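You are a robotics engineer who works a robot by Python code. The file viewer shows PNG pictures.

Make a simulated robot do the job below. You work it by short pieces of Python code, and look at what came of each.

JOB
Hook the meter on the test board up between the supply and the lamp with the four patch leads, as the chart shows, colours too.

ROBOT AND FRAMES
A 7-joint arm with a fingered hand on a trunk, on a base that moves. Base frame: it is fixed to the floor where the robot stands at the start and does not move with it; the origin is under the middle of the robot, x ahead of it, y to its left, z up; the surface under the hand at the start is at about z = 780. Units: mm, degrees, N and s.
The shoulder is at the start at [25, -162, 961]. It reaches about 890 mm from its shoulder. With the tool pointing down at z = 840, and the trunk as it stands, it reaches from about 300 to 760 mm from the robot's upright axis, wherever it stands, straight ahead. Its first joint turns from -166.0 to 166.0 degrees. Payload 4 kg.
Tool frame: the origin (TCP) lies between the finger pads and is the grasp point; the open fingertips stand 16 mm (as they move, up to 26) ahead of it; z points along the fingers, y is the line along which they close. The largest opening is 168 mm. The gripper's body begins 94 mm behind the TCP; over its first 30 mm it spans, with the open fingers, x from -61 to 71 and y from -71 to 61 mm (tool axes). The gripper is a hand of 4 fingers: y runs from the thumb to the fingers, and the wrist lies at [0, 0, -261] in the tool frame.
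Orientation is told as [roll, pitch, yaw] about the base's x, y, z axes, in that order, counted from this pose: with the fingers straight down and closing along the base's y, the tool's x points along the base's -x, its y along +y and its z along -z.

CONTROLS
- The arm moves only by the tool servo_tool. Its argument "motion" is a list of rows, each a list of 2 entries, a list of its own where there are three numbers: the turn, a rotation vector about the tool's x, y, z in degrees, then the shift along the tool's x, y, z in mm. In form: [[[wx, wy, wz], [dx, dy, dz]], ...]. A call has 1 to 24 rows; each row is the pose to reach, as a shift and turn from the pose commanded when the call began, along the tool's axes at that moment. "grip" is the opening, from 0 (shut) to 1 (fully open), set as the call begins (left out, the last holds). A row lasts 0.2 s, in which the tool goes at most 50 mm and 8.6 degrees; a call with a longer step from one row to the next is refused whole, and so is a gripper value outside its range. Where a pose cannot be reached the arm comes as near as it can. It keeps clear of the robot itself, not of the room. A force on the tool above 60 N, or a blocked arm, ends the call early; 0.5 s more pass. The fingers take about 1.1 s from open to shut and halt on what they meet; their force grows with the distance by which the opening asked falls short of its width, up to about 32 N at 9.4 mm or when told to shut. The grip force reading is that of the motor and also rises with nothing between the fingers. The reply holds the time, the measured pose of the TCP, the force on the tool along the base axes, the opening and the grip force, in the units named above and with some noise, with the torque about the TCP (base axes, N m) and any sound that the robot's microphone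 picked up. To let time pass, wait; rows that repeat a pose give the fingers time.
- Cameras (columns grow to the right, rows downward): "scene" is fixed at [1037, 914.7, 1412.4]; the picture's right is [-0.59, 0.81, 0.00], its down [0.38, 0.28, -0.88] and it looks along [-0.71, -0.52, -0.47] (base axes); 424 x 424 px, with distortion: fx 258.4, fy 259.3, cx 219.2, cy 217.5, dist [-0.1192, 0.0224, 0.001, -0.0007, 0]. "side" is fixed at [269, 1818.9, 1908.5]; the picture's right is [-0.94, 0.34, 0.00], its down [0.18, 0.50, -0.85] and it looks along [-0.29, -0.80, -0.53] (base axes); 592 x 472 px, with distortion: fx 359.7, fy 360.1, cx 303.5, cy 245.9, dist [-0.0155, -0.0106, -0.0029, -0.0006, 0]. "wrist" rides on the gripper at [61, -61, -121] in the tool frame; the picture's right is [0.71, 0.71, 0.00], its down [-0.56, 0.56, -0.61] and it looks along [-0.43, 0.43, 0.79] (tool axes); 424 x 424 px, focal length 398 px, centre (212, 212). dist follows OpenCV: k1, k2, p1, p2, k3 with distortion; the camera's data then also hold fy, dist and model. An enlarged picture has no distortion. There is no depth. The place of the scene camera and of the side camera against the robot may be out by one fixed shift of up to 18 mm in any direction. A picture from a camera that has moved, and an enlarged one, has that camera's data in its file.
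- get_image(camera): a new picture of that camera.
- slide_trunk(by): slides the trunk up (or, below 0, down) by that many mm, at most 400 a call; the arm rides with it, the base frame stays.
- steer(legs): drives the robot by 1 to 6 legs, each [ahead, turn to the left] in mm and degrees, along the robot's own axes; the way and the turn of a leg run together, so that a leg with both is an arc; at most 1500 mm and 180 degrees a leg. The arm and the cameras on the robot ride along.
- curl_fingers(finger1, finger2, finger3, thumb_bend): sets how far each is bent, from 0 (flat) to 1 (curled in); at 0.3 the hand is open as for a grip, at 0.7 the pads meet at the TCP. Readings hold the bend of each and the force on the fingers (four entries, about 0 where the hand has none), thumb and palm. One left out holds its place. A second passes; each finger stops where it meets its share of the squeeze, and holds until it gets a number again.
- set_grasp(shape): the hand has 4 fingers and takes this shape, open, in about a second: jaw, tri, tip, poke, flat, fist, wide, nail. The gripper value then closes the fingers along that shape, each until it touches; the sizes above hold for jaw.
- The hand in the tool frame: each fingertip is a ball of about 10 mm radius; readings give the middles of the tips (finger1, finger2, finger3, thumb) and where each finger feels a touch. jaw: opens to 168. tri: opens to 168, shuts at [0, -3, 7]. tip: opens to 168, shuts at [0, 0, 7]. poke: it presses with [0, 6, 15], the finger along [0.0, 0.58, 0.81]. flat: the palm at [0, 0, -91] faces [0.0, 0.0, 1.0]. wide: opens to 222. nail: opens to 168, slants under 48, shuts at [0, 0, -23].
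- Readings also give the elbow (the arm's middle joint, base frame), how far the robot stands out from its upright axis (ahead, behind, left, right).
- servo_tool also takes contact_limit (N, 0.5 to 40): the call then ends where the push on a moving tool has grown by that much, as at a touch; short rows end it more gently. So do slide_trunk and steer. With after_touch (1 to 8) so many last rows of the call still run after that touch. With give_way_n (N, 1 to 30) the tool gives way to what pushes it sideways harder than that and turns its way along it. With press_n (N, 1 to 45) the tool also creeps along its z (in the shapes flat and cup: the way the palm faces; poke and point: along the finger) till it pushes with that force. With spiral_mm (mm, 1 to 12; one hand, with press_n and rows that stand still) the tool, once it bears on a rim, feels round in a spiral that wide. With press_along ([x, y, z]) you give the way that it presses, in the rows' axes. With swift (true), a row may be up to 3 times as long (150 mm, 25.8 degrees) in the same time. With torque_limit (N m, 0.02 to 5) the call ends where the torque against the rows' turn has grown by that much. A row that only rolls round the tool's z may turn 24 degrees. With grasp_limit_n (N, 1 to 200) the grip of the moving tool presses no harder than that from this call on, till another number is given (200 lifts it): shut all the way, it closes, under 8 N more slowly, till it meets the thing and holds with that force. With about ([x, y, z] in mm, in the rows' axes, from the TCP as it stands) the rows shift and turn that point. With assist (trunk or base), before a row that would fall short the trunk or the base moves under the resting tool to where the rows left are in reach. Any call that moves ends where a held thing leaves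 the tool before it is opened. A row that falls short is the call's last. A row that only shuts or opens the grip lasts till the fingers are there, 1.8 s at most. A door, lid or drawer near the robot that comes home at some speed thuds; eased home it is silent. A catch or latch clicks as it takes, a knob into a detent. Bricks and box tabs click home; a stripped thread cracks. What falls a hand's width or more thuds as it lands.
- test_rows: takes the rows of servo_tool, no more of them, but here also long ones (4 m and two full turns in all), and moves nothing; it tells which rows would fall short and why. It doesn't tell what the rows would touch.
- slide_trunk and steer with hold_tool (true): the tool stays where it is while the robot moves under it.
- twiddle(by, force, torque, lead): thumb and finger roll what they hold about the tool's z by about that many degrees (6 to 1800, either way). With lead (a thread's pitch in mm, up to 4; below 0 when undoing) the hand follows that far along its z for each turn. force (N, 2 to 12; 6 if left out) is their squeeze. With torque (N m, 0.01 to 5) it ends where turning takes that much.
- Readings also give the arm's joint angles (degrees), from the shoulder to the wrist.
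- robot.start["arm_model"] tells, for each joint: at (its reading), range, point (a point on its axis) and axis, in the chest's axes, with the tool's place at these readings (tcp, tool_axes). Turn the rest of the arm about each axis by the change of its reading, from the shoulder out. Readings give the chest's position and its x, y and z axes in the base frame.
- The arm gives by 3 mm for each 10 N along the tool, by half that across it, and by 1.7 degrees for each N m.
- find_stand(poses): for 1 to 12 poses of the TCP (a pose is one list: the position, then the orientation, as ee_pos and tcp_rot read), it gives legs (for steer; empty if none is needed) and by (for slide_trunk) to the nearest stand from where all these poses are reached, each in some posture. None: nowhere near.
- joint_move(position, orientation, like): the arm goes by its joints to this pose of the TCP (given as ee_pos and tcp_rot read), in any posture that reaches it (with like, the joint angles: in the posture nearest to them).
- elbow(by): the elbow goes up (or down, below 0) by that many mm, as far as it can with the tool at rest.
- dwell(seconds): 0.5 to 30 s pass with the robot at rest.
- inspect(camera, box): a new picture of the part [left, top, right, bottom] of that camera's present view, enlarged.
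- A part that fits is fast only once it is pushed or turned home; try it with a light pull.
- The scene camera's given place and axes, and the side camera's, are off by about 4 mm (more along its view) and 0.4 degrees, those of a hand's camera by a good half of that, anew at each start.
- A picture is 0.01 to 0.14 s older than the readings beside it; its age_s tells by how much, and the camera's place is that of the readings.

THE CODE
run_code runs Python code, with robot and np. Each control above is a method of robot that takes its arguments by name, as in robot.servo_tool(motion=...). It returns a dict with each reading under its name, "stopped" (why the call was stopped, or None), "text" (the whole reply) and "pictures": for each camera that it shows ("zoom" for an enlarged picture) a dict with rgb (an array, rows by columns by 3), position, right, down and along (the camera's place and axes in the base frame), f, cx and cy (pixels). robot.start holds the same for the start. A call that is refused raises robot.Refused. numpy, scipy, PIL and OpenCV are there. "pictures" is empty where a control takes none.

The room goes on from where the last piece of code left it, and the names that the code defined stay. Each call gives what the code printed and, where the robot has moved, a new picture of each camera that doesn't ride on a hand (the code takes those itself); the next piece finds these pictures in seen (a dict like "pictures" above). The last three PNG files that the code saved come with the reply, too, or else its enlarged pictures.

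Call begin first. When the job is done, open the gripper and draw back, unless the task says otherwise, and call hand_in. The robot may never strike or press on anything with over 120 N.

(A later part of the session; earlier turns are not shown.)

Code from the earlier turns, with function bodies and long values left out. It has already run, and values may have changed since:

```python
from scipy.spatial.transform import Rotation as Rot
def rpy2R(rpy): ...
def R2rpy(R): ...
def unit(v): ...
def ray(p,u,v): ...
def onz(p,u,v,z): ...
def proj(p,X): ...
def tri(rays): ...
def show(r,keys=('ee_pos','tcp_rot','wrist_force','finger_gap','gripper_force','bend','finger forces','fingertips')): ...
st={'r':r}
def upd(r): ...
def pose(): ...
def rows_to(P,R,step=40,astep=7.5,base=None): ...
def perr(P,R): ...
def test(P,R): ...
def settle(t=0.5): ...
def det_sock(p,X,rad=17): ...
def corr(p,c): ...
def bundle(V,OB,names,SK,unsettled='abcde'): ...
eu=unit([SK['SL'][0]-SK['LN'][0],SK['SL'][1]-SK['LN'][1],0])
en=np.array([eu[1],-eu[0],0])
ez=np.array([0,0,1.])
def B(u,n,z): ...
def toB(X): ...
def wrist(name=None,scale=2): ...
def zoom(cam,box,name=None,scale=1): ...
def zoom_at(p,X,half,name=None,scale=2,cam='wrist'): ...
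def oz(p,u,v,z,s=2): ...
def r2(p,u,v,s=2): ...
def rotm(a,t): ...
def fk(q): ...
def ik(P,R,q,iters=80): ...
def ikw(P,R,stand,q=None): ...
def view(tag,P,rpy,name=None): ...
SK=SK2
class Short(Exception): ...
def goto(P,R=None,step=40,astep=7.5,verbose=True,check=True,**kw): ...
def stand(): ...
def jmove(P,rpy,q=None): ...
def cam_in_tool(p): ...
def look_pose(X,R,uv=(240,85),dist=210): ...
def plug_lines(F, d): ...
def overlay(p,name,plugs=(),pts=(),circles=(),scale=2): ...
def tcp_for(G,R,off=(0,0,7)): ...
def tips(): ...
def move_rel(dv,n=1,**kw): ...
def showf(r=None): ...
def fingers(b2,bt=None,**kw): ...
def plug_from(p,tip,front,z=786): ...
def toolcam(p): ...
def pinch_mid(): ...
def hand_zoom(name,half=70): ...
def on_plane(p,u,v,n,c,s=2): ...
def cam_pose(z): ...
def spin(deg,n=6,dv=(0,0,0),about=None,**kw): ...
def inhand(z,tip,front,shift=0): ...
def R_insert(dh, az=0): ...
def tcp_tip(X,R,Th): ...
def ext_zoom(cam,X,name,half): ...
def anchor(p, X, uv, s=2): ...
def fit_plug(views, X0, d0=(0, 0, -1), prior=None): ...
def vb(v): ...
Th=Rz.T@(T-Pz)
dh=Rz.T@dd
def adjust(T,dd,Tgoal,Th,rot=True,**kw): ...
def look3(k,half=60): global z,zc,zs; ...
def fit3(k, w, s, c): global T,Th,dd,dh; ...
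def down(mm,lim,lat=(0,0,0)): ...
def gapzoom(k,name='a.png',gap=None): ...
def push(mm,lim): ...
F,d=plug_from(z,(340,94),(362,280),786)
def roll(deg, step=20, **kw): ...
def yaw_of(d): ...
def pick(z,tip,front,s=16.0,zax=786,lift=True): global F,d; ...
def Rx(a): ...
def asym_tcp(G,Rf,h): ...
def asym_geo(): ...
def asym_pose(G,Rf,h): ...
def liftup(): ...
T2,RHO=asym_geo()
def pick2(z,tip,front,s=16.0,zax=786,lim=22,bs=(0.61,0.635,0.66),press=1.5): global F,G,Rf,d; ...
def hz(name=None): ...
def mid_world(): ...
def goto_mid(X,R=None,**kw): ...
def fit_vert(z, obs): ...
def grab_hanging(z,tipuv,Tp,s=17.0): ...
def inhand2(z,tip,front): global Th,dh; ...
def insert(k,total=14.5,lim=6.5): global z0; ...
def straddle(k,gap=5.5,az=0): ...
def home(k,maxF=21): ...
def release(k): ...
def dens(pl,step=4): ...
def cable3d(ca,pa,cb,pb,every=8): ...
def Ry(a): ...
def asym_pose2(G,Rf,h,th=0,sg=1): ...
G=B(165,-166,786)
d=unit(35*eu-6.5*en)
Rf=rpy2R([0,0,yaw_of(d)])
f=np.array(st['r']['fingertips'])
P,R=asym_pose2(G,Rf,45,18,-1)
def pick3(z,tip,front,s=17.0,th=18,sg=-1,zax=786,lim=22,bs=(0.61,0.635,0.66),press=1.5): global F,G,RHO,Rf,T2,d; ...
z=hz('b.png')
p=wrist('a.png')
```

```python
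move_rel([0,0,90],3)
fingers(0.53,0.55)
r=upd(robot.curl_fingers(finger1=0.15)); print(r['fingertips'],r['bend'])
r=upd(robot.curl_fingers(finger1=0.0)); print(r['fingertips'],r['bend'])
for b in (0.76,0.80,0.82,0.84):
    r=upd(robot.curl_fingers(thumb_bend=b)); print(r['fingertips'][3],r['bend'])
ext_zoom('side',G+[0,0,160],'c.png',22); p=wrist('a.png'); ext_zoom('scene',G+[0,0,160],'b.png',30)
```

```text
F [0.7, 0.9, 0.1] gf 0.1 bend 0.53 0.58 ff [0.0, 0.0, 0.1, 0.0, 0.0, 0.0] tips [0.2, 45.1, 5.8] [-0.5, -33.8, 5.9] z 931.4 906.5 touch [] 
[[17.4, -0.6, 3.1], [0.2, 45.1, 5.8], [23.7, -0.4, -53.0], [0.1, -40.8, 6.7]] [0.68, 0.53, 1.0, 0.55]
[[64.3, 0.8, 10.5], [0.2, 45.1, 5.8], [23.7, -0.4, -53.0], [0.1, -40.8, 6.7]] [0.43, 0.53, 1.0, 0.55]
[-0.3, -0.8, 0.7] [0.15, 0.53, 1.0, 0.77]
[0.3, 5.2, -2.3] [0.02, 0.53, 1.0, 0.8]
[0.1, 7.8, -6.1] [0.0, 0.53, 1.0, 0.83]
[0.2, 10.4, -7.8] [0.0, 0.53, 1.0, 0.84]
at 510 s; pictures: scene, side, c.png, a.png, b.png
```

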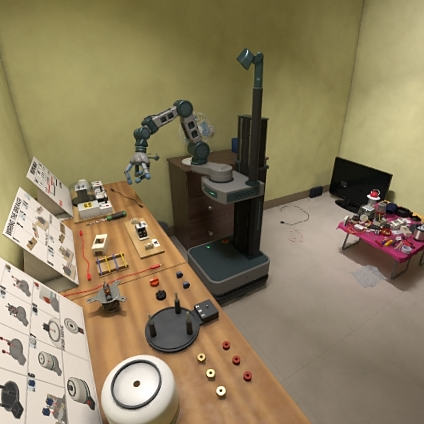

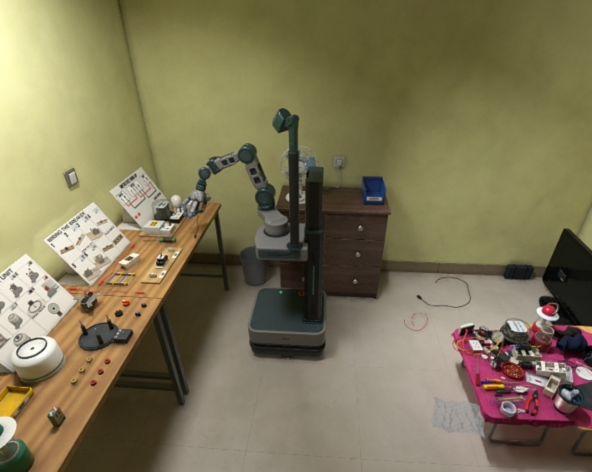

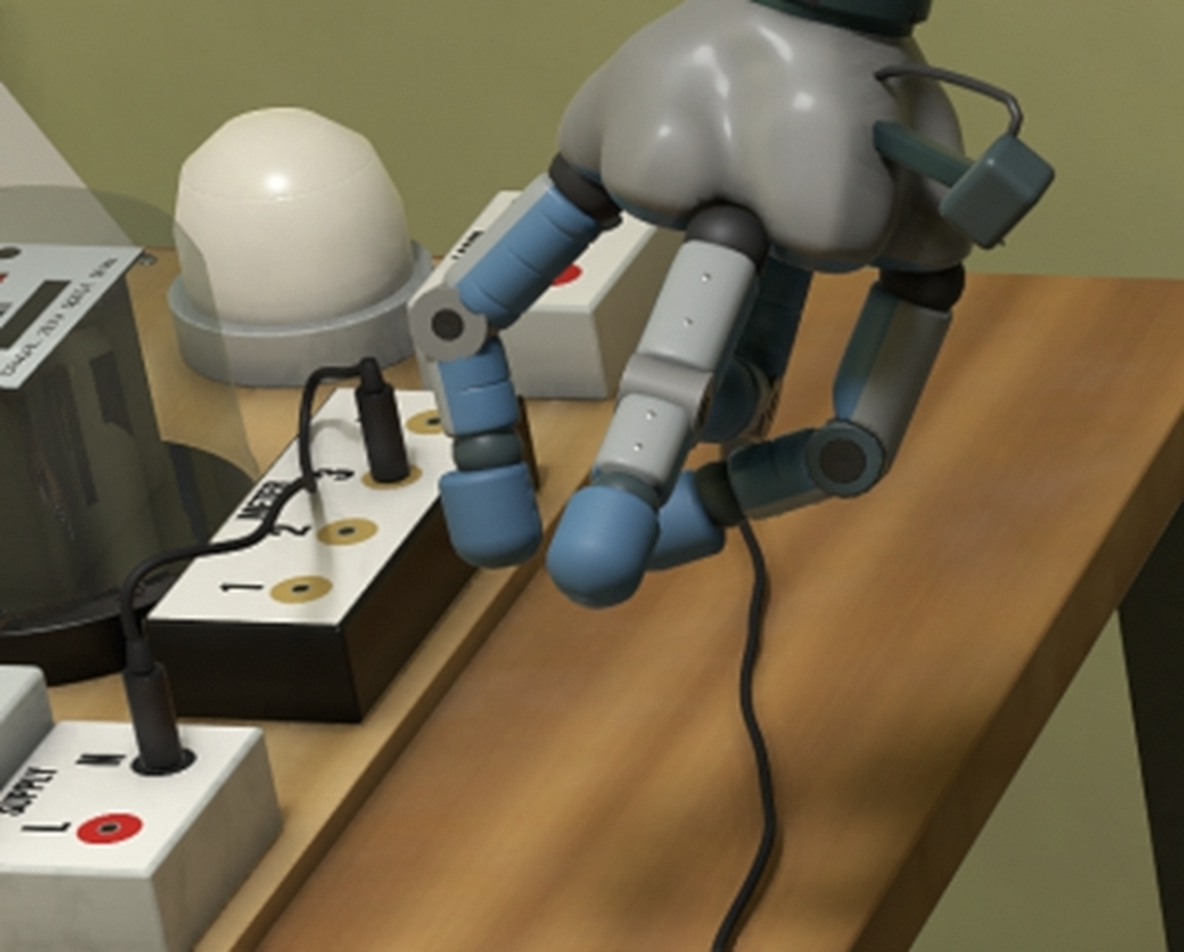

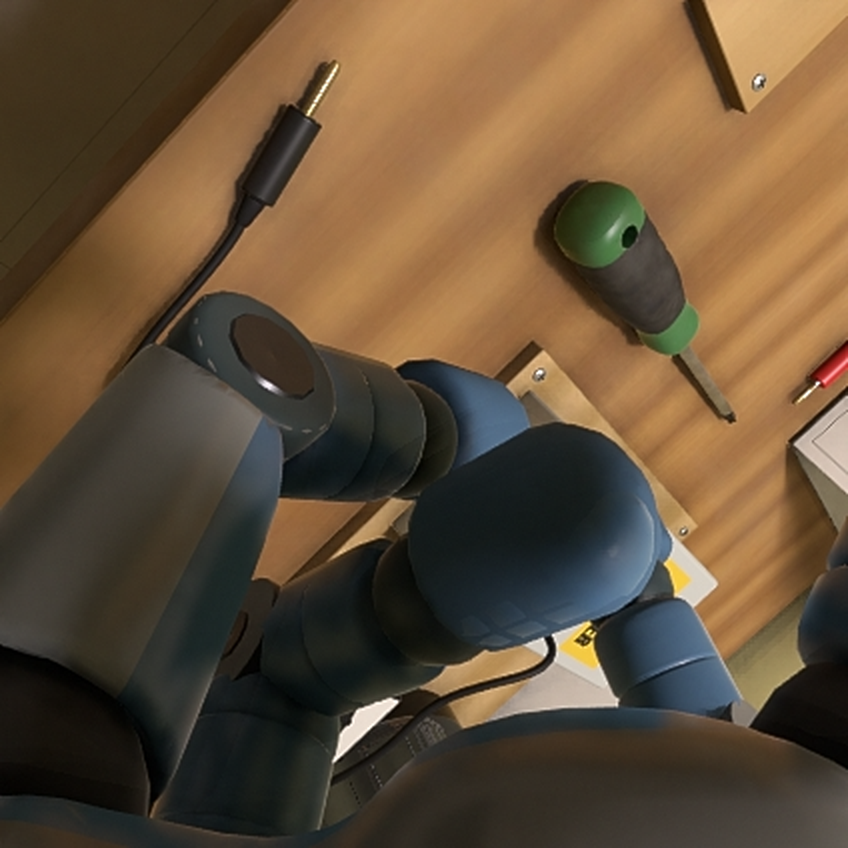

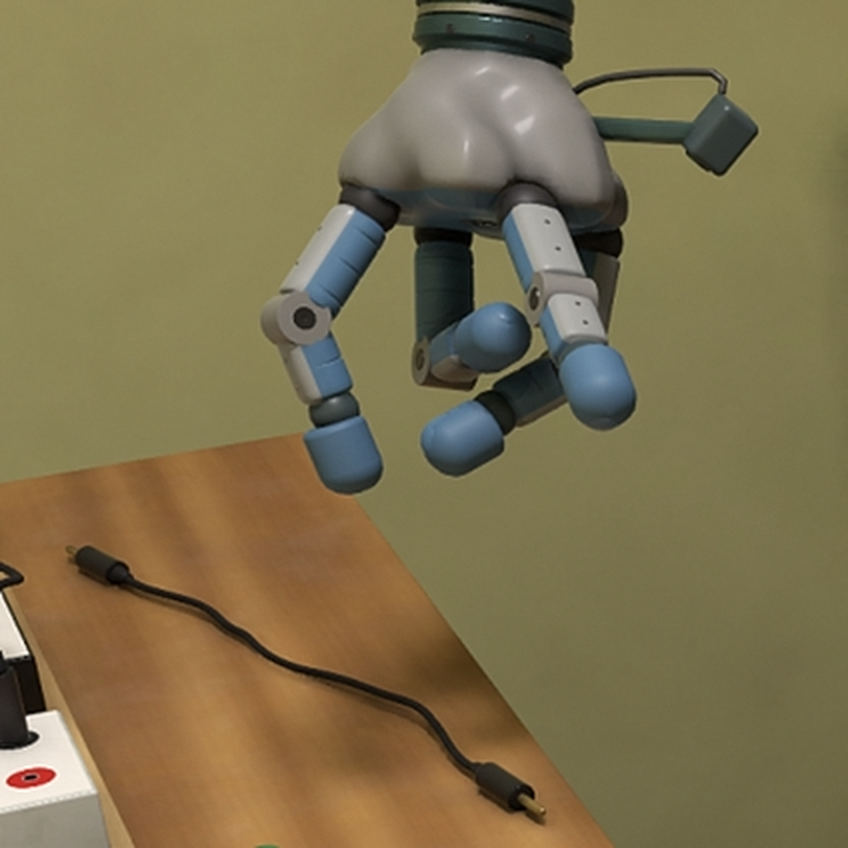

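```python
r=settle(0.5); print(r['fingertips'],r['bend'])
```

```text
[[128.9, 0.2, -18.1], [0.2, 45.1, 5.8], [23.7, -0.4, -53.0], [0.2, 10.4, -7.8]] [0.0, 0.53, 1.0, 0.84]
at 511 s; pictures: scene, side
```

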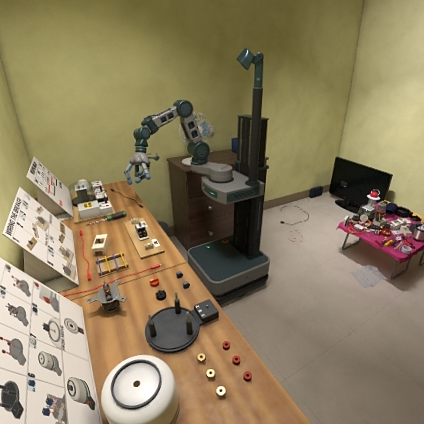

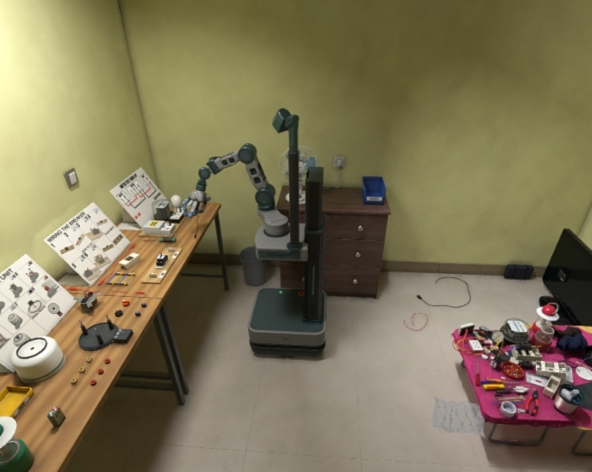

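```python
fingers(0.575,0.80)
f=np.array(st['r']['fingertips']); T2=f[3]*[0,-1,1]; RHO=23.0
G=B(-170,-73,786); d=unit(-34*eu+7.5*en); Rf=rpy2R([0,0,yaw_of(-d)])
P,R=asym_pose2(G,Rf,50,0,-1); print(R2rpy(R),ikw(P,R,stand()))
goto(P+[0,0,100],R); goto(P+[0,0,30],R,15,contact_limit=4); settle(); print(st['r']['joint angles'],[toB(t) for t in tips()])
p=wrist('a.png'); overlay(p,'a.png',[(G+15*d,d)]); ext_zoom('scene',G+[0,0,40],'c.png',26); ext_zoom('side',G+[0,0,40],'b.png',22)
```

```text
F [0.4, -0.3, -0.8] gf 0.0 bend 0.57 0.81 ff [0.0, 0.0, 0.0, 0.1, 0.0, 0.0] tips [0.4, 36.9, 6.4] [0.5, 6.4, -3.9] z 928.4 928.2 touch [] 
[  23.     0.  -101.3] (array([ 61.5, -27.6,  46. ,  75. , -21.6,  40.5, -29. ]), np.float64(3.087878994576914e-13), np.float64(62.35648391446361))
goto [ 183.3 -540.1  923.9] err [ 4.  -3.8 -1.3] 0.4 F [-0.3, -0.7, 0.1] q [63.0, -28.4, 38.9, 66.6, -29.4, 54.5, -19.2] 
goto [ 183.3 -540.1  853.9] err [-2.7  0.2  4.3] 0.2 F [-0.5, -0.6, 0.0] q [65.6, -32.9, 45.6, 70.0, -23.3, 45.3, -25.4] 
[65.6, -32.9, 45.5, 70.0, -23.2, 45.3, -25.4] [array([ -49.4, -125.6,  866.7]), array([-165.5,  -55.4,  858.3]), array([-155.3, -116.7,  898.3]), array([-172.3,  -86.8,  855.8])]
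at 518 s; pictures: scene, side, a.png, c.png, b.png
```

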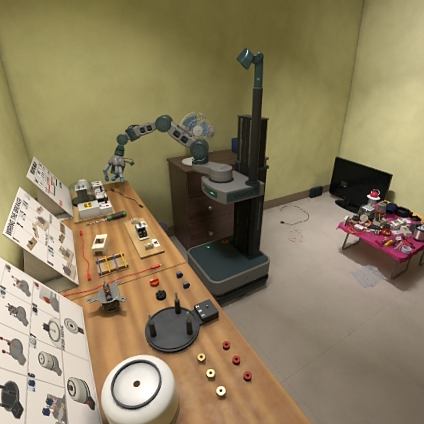

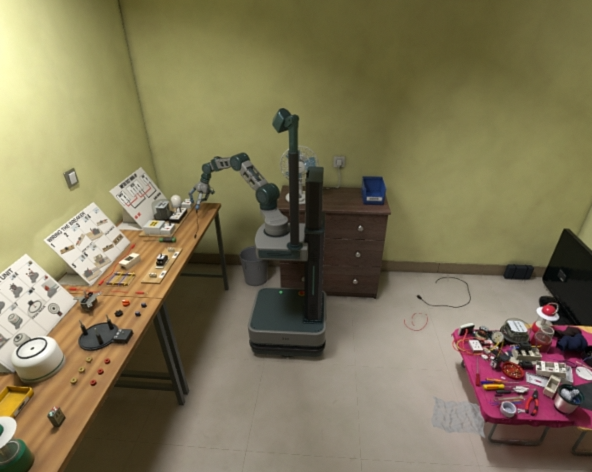

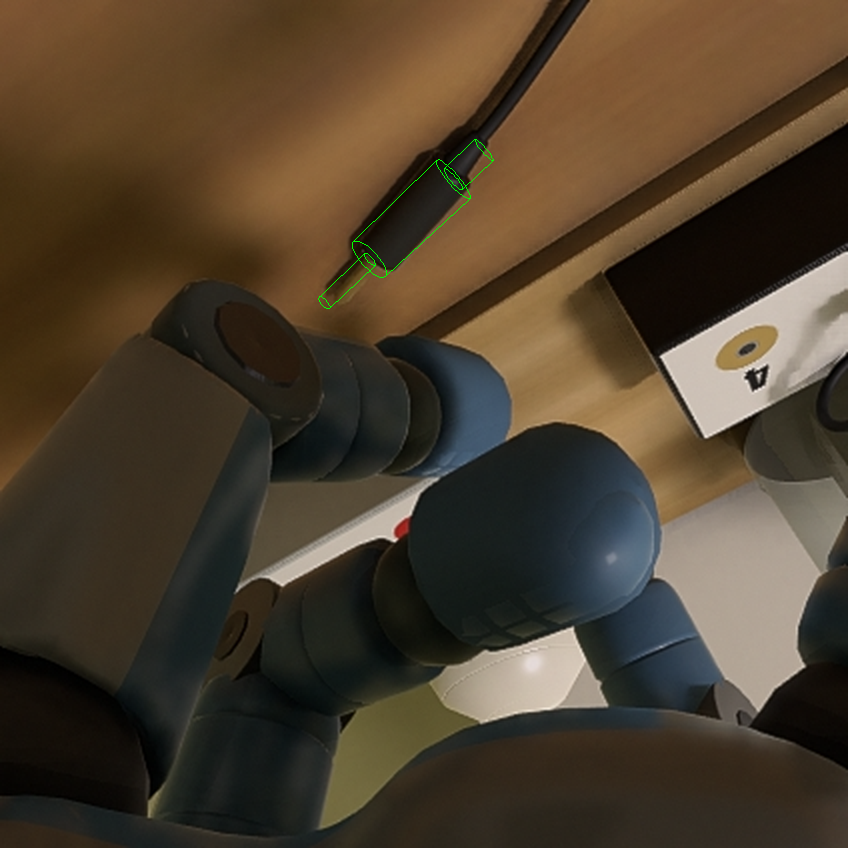

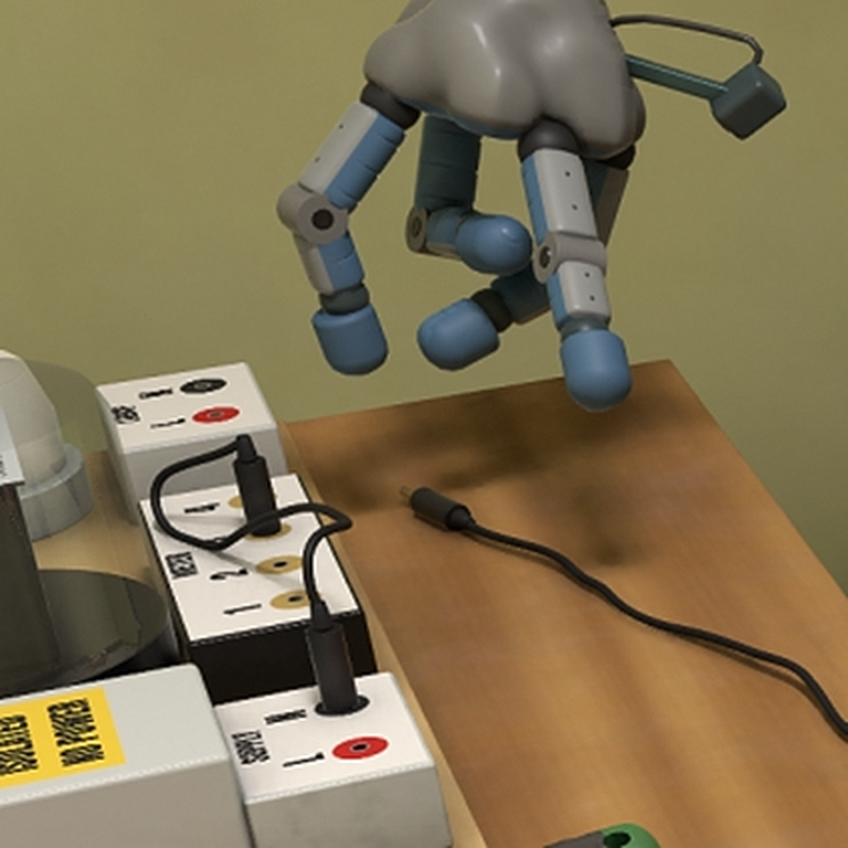

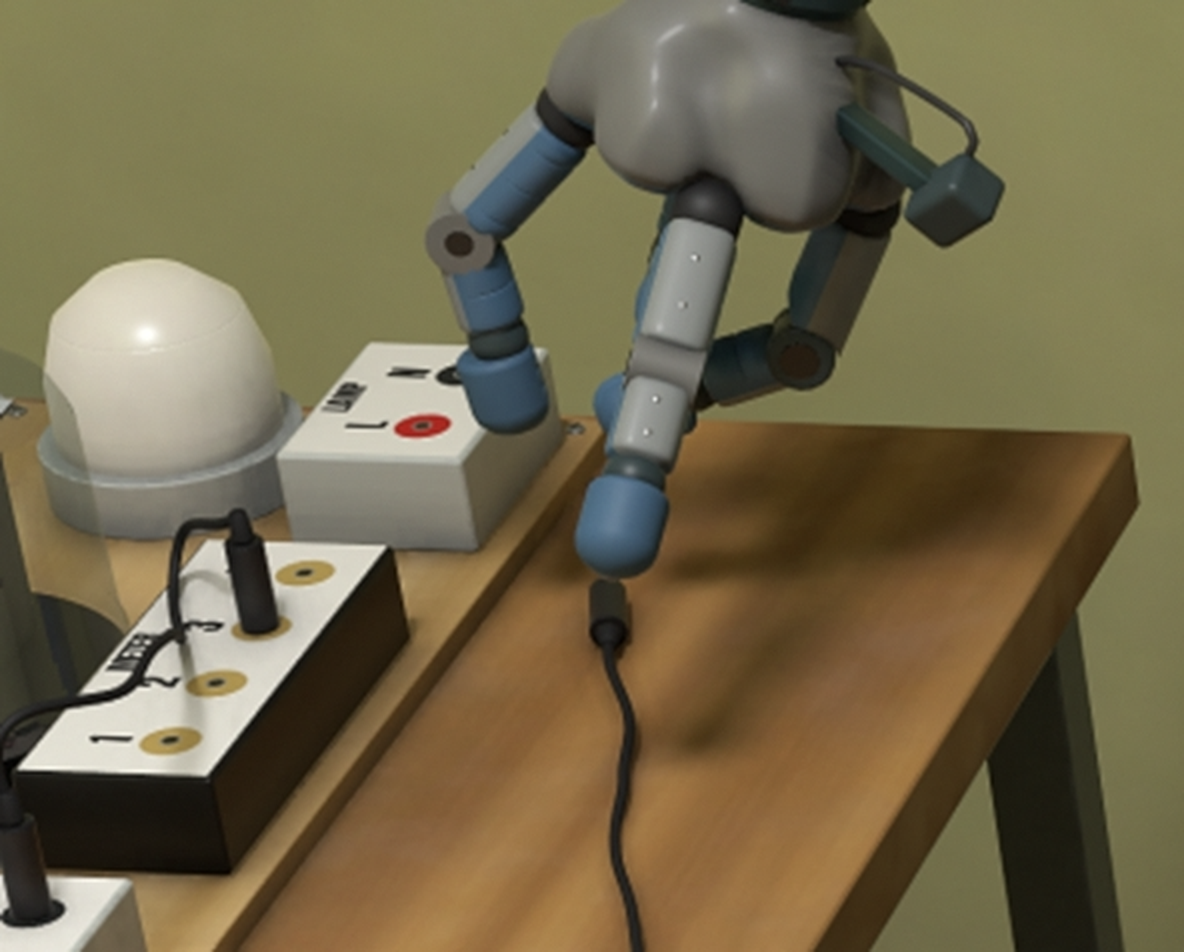

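```python
def RT(th=0,az=0):
    # camera on top; tool z toward +n, dipping by th, turned by az about the vertical
    R=np.array([ez,-eu,en]).T
    return Rot.from_euler('z',az,degrees=True).as_matrix()@R@Ry(-th)
print(np.linalg.det(RT()),vb(RT(30)[:,2]))
for k in ('M4','LN'):
    R=RT(3); P=SK[k]+[0,0,30]-R@np.array([0,14,3])
    print(k,R2rpy(R),ikw(P,R,stand())); print(robot.test_rows(motion=rows_to(P,R))['text'][:300])
p=wrist(); z=zoom_at(p,G+5*d,60,'a.png')
```

```text
0.9999999999999999 [ 0.   0.9 -0.5]
M4 [ -0.   87.  156.3] (array([ 75.6, -48.8,  66.6,  89.5, -47.2, -52.8,  47.8]), np.float64(1.8325408784764438e-13), np.float64(36.77584486346539))
every row is in reach
fingertips at the last pose, as now bent (base frame): [[287.0, -504.0, 985.0], [288.0, -545.0, 855.0], [250.0, -488.0, 882.0], [291.0, -512.0, 856.0]]
LN [ -0.   87.  156.3] (array([ 72.2, -27.2,  78.4,  61.4, -54.5, -30.7,  51.5]), np.float64(2.8671104846331016e-13), np.float64(29.53385948339924))
every row is in reach
fingertips at the last pose, as now bent (base frame): [[228.0, -639.0, 986.0], [228.0, -680.0, 856.0], [190.0, -623.0, 883.0], [232.0, -648.0, 856.0]]
at 518 s; pictures: scene, side, a.png
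```

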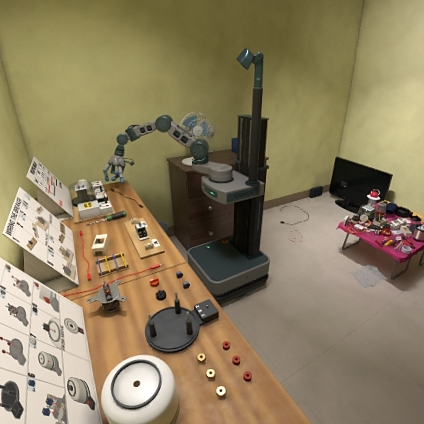

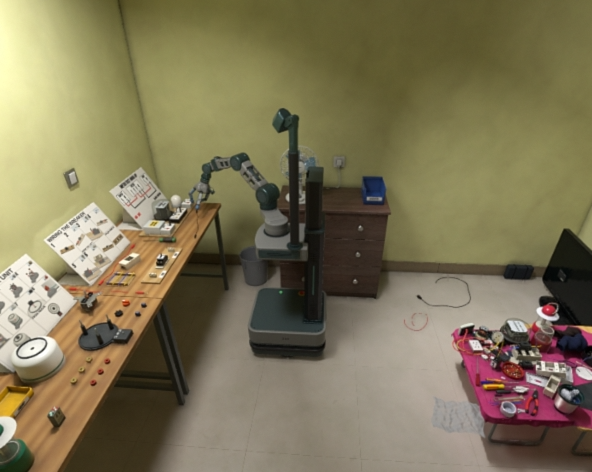

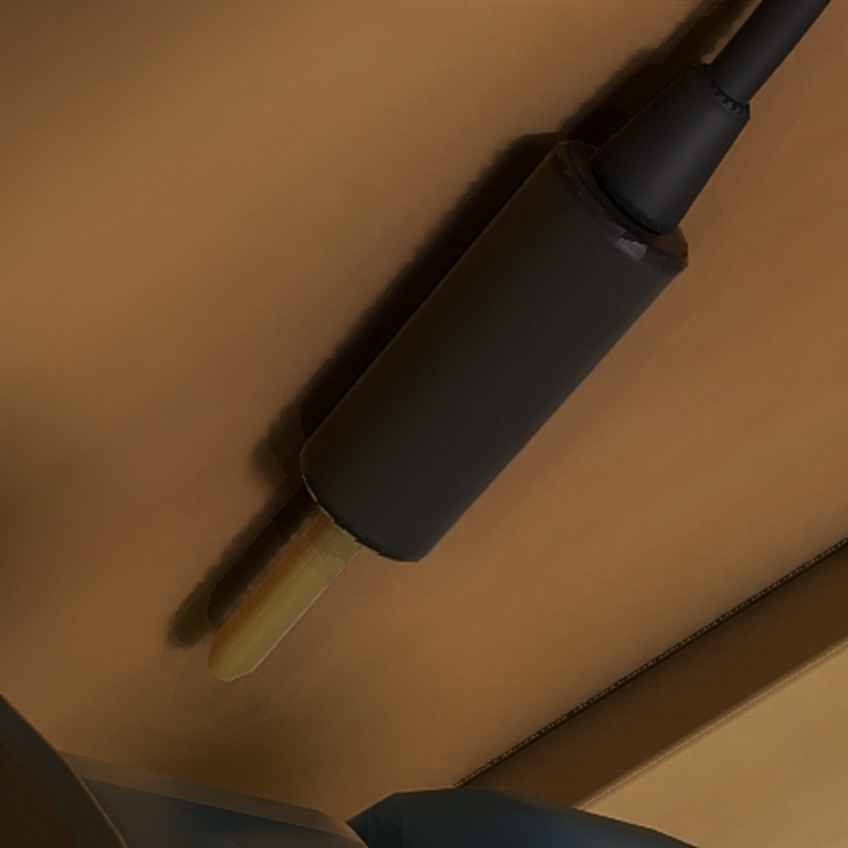

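```python
def plug_tr(z,tip,rear,zax=786):
    T=oz(z,*tip,zax); Q=oz(z,*rear,zax); d=unit(T-Q); Fp=((T-18*d)+(Q+30*d))/2
    print('front',toB(Fp),'len',round(np.linalg.norm(T-Q),1),'d',np.round(vb(d),2).tolist()); return Fp,d
def pick4(z,tip,rear,s=19.0,th=0,sg=-1,zax=786,lim=22,bs=(0.605,0.625,0.645),press=1.5):
    global F,d,Rf,G,T2,RHO
    F,d=plug_tr(z,tip,rear,zax)
    Pz,Rz=cam_pose(z)
    f=np.array(st['r']['fingertips']); T2=(f[1] if sg>0 else f[3]*[1,-1,1]).copy(); T2[0]=0
    RHO=np.degrees(np.arcsin((7-T2[2]+0.9)/27)); print('T2',T2,'rho %.1f'%RHO)
    Rf=rpy2R([0,0,yaw_of(-d)]); G=F-s*d
    P,R=asym_pose2(G,Rf,22,-th,sg)
    upd(robot.servo_tool(motion=rows_to(P,R,10,4,base=(Pz,Rz)),grasp_limit_n=lim,contact_limit=3)); showf()
    r=move_rel([0,0,-18],18,contact_limit=1.5); showf()
    r=move_rel(-2*sg*Rf[:,1]+np.array([0,0,-press]),1); showf()
    for b in bs:
        r=upd(robot.curl_fingers(thumb_bend=b) if sg>0 else robot.curl_fingers(finger2=b)); showf()
pick4(z,(222,672),(624,203))
ext_zoom('scene',G+[0,0,10],'a.png',12)
liftup()
p=wrist('b.png'); ext_zoom('side',G+[0,0,20],'c.png',12)
```

```text
front [-182.4  -69.1  786. ] len 47.8 d [-0.94, 0.33, 0.0]
T2 [ 0.  -6.4 -3.9] rho 25.9
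F [-0.9, 0.4, 0.3] gf 0.0 bend 0.57 0.81 ff [0.1, 0.0, 0.1, 0.0, 0.0, 0.0] tips [0.4, 36.9, 6.4] [0.5, 6.4, -3.9] z 808.0 804.0 touch [] 
F [0.8, -0.1, 4.0] gf 2.1 bend 0.57 0.78 ff [0.0, 0.1, 0.0, 0.0, 4.0, 0.0] tips [0.4, 36.9, 6.4] [0.2, 5.3, -2.6] z 796.0 790.4 touch [[0.2, 2.2, 6.0]] stopped in row 17: the force on the tool changed b
F [-1.0, 0.0, 4.4] gf 2.4 bend 0.57 0.8 ff [0.0, 0.0, 0.1, 0.0, 4.0, 0.0] tips [0.4, 36.9, 6.4] [0.2, 5.3, -2.6] z 793.9 788.3 touch [[0.6, 2.7, 5.1]] 
F [2.4, -0.2, 4.5] gf 4.2 bend 0.6 0.8 ff [0.0, 1.8, 0.0, 0.0, 5.7, 0.0] tips [0.4, 31.1, 6.2] [0.2, 5.3, -2.6] z 791.3 787.9 touch [[0.2, 22.6, 6.4], [-0.3, 5.7, 4.2]] 
F [2.1, -0.1, 4.4] gf 6.8 bend 0.6 0.8 ff [0.0, 4.6, 0.0, 0.0, 8.8, 0.0] tips [0.0, 28.5, 8.7] [1.1, 4.4, -2.5] z 788.3 787.9 touch [[-0.5, 22.5, 5.8], [0.3, 5.6, 3.5]] 
F [1.9, 0.7, 4.9] gf 7.2 bend 0.61 0.8 ff [0.0, 5.6, 0.0, 0.1, 9.7, 0.0] tips [0.0, 28.5, 8.7] [1.1, 4.4, -2.5] z 788.3 787.9 touch [[0.2, 22.3, 5.9], [-0.7, 6.5, 2.5]] 
F [0.7, -0.3, 3.6] gf 7.1 bend 0.61 0.8 ff [0.1, 5.2, 0.0, 0.1, 8.8, 0.0] tips [0.9, 27.6, 8.2] [-0.1, 4.2, -2.6] z 790.4 790.0 touch [[0.1, 21.3, 5.8], [-0.3, 6.2, 2.8]] 
F [1.9, 0.0, 2.8] gf 7.1 bend 0.61 0.8 ff [0.1, 5.0, 0.0, 0.0, 8.3, 0.0] tips [0.9, 27.6, 8.2] [-0.1, 4.2, -2.6] z 790.0 789.7 touch [[-0.7, 21.0, 5.8], [-0.3, 5.2, 3.8]] 
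F [0.0, -0.1, 0.5] gf 5.0 bend 0.62 0.78 ff [0.0, 4.0, 0.0, 0.1, 4.9, 0.0] tips [0.8, 25.6, 7.4] [-0.6, 1.5, 0.2] z 793.1 789.3 touch [[0.1, 19.1, 6.9], [0.2, 5.2, 6.1]] 
F [-0.2, -0.1, -0.3] gf 3.3 bend 0.62 0.77 ff [0.1, 3.4, 0.1, 0.0, 3.2, 0.0] tips [0.8, 25.6, 7.4] [-0.6, 1.2, -0.5] z 801.3 798.0 touch [[-0.2, 17.8, 7.9], [0.4, 7.3, 5.4]]
at 532 s; pictures: scene, side, a.png, b.png, c.png
```

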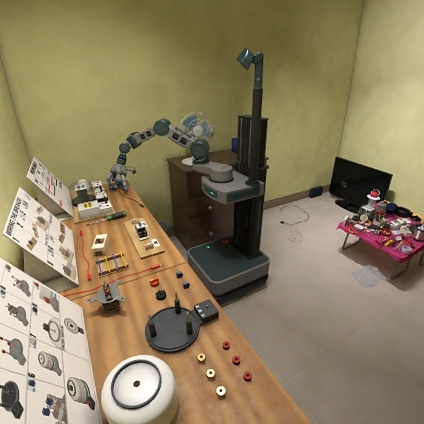

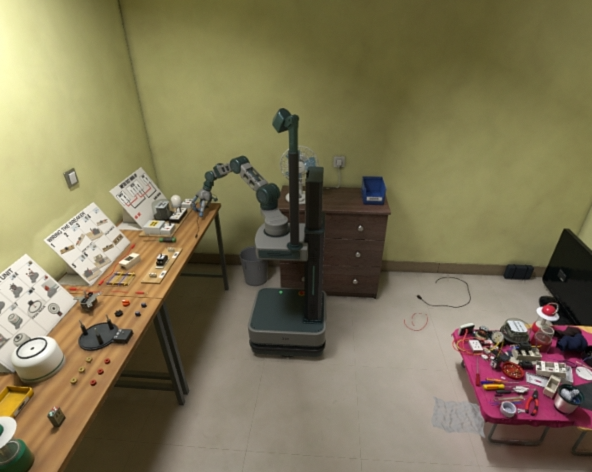

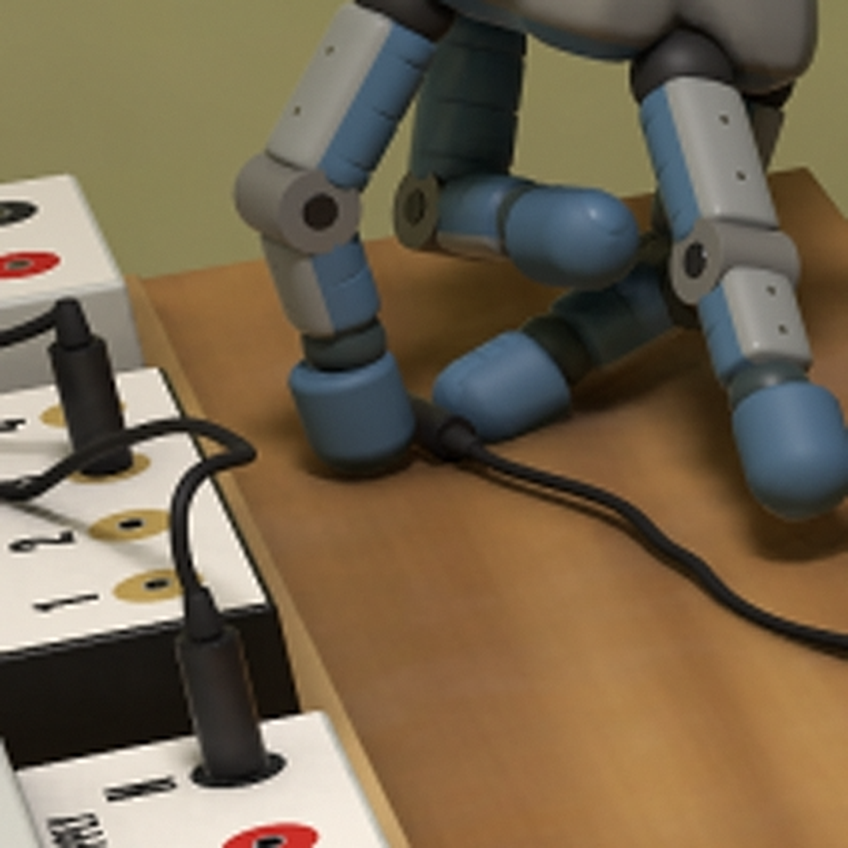

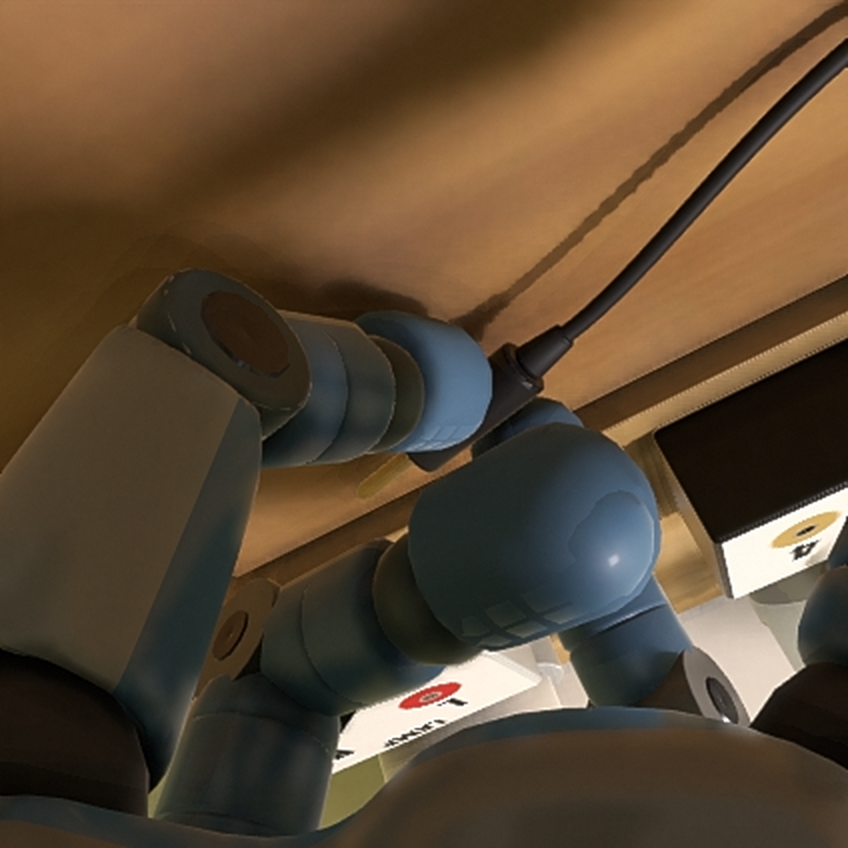

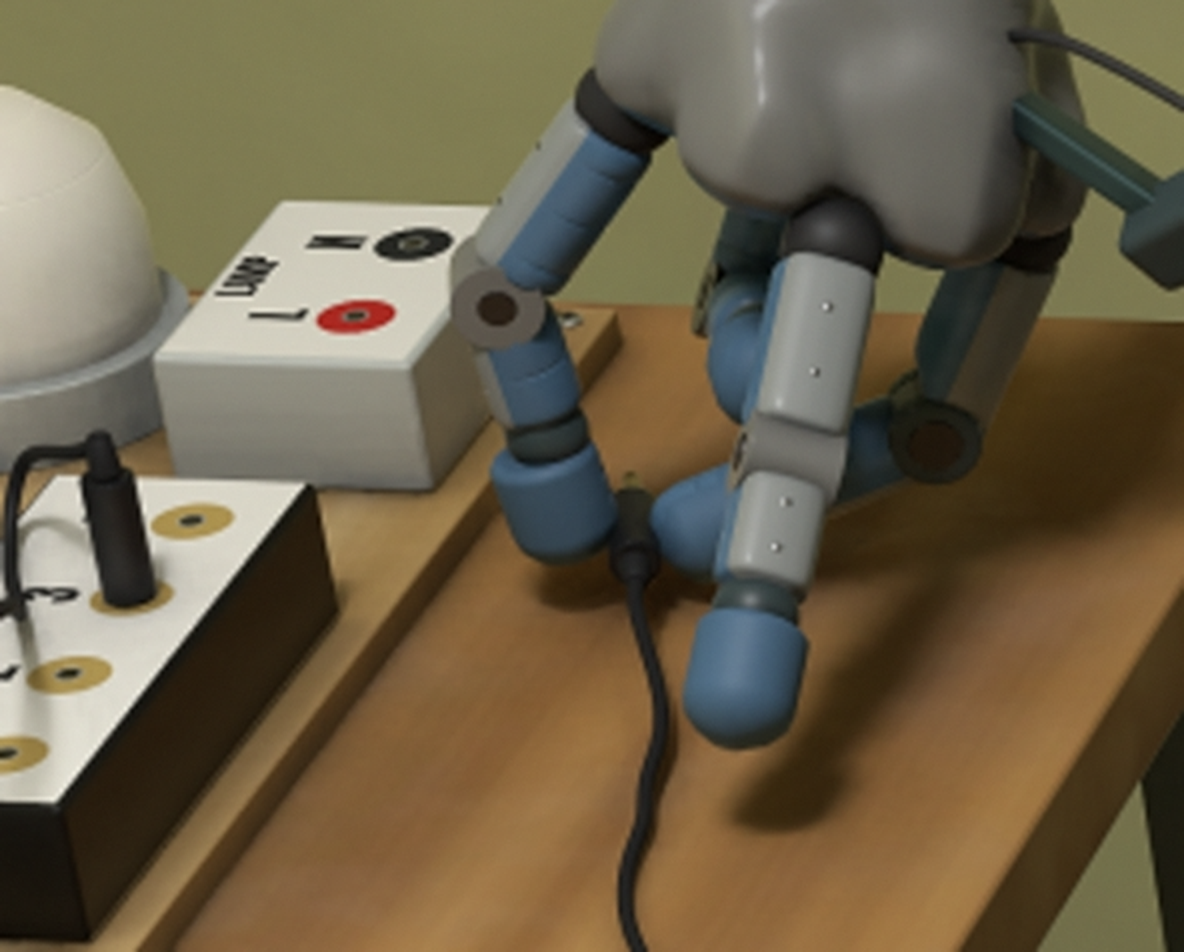

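```python
z=zoom('wrist',[165,145,305,285],'a.png',2)
```

```text
at 532 s; pictures: a.png
```

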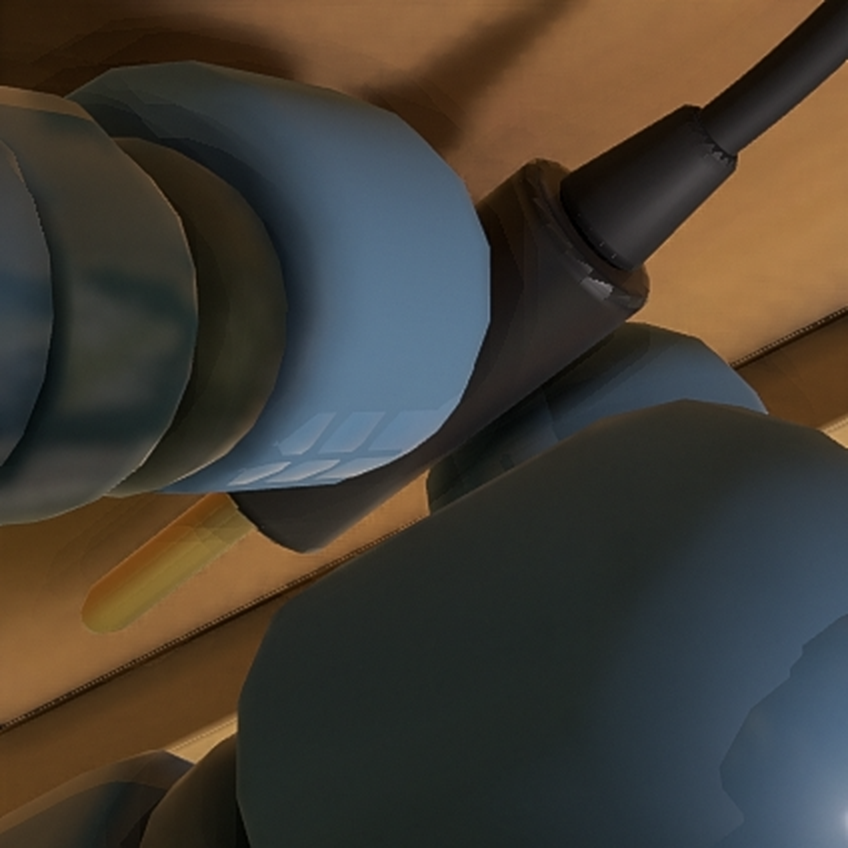

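```python
def inhand3(z,tip,rear):
    global Th,dh
    zt=toolcam(z); f=np.array(st['r']['fingertips']); m=(f[1]+f[3])/2; nrm=unit(f[1]-f[3])
    T=on_plane(zt,*tip,nrm,m); Q=on_plane(zt,*rear,nrm,m); dh=unit(T-Q); Th=T
    s=(T-m)@dh; off=(T-m)-s*dh
    print('mid',m,'tip',T,'rear',Q,'len %.1f d %s theta %.1f s %.1f off %.1f'%(np.linalg.norm(T-Q),np.round(dh,3).tolist(),np.degrees(np.arcsin(dh[2])),s-18,np.linalg.norm(off)))
inhand3(z,(95,619),(589,232))
move_rel([0,0,70],5); showf()
R=R_insert(dh,0); print(vb(R[:,2]),vb(R[:,0]))
P=tcp_tip(SK['LN']+[0,0,45]-20*en,R,Th)
print(robot.test_rows(motion=rows_to(P,R,20,6))['text'][:300])
```

```text
mid [ 0.1 13.4  3.5] tip [-38.   13.6   9.6] rear [11.7 11.6  6.8] len 49.8 d [-0.998, 0.039, 0.056] theta 3.2 s 20.3 off 4.2
F [0.1, 0.3, -0.8] gf 3.6 bend 0.62 0.77 ff [0.0, 3.4, 0.0, 0.0, 3.4, 0.2] tips [-0.2, 24.5, 6.8] [-0.6, 1.2, -0.5] z 872.7 869.2 touch [[0.6, 18.5, 7.5], [0.5, 7.9, 4.7]] 
[ 0.   1.  -0.1] [-0.   0.1  1. ]
every row is in reach
fingertips at the last pose, as now bent (base frame): [[202.0, -637.0, 1037.0], [210.0, -662.0, 906.0], [166.0, -617.0, 934.0], [213.0, -637.0, 907.0]]
at 534 s; pictures: scene, side
```

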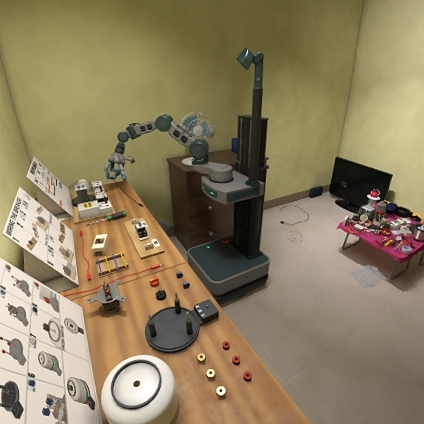

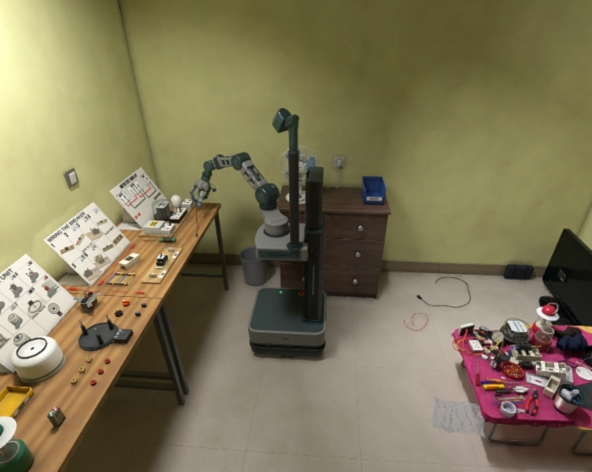

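```python
goto(P,R,20,6); showf()
goto(tcp_tip(SK['LN']+[0,0,14],R,Th),R,8,4,contact_limit=3); settle(); showf()
look3('LN')
```

```text
goto [ 213.8 -635.6  907.9] err [ 0.7  0.1 -0.8] 0.1 F [-0.1, -0.5, 0.0] q [56.9, -2.8, 64.1, 81.4, -64.6, -27.0, 44.1] 
F [-0.1, -0.5, 0.0] gf 3.6 bend 0.62 0.77 ff [0.0, 3.4, 0.0, 0.1, 3.2, 0.0] tips [-0.2, 24.5, 6.8] [-0.6, 1.2, -0.5] z 907.1 908.1 touch [[-0.4, 17.6, 8.0], [0.3, 7.3, 5.2]] 
goto [ 232.1 -643.6  876.9] err [-1.   1.4  0.5] 0.2 F [-0.3, 0.0, -0.6] q [54.6, -2.1, 72.1, 71.8, -62.6, -27.5, 46.3] 
F [0.4, 0.6, -0.4] gf 3.2 bend 0.62 0.77 ff [0.1, 3.3, 0.0, 0.1, 3.1, 0.0] tips [-0.2, 24.5, 6.8] [-0.6, 1.2, -0.5] z 875.2 876.1 touch [[0.2, 17.8, 8.1], [0.4, 6.5, 4.6]]
at 541 s; pictures: scene, side, a.png, b.png, c.png
```

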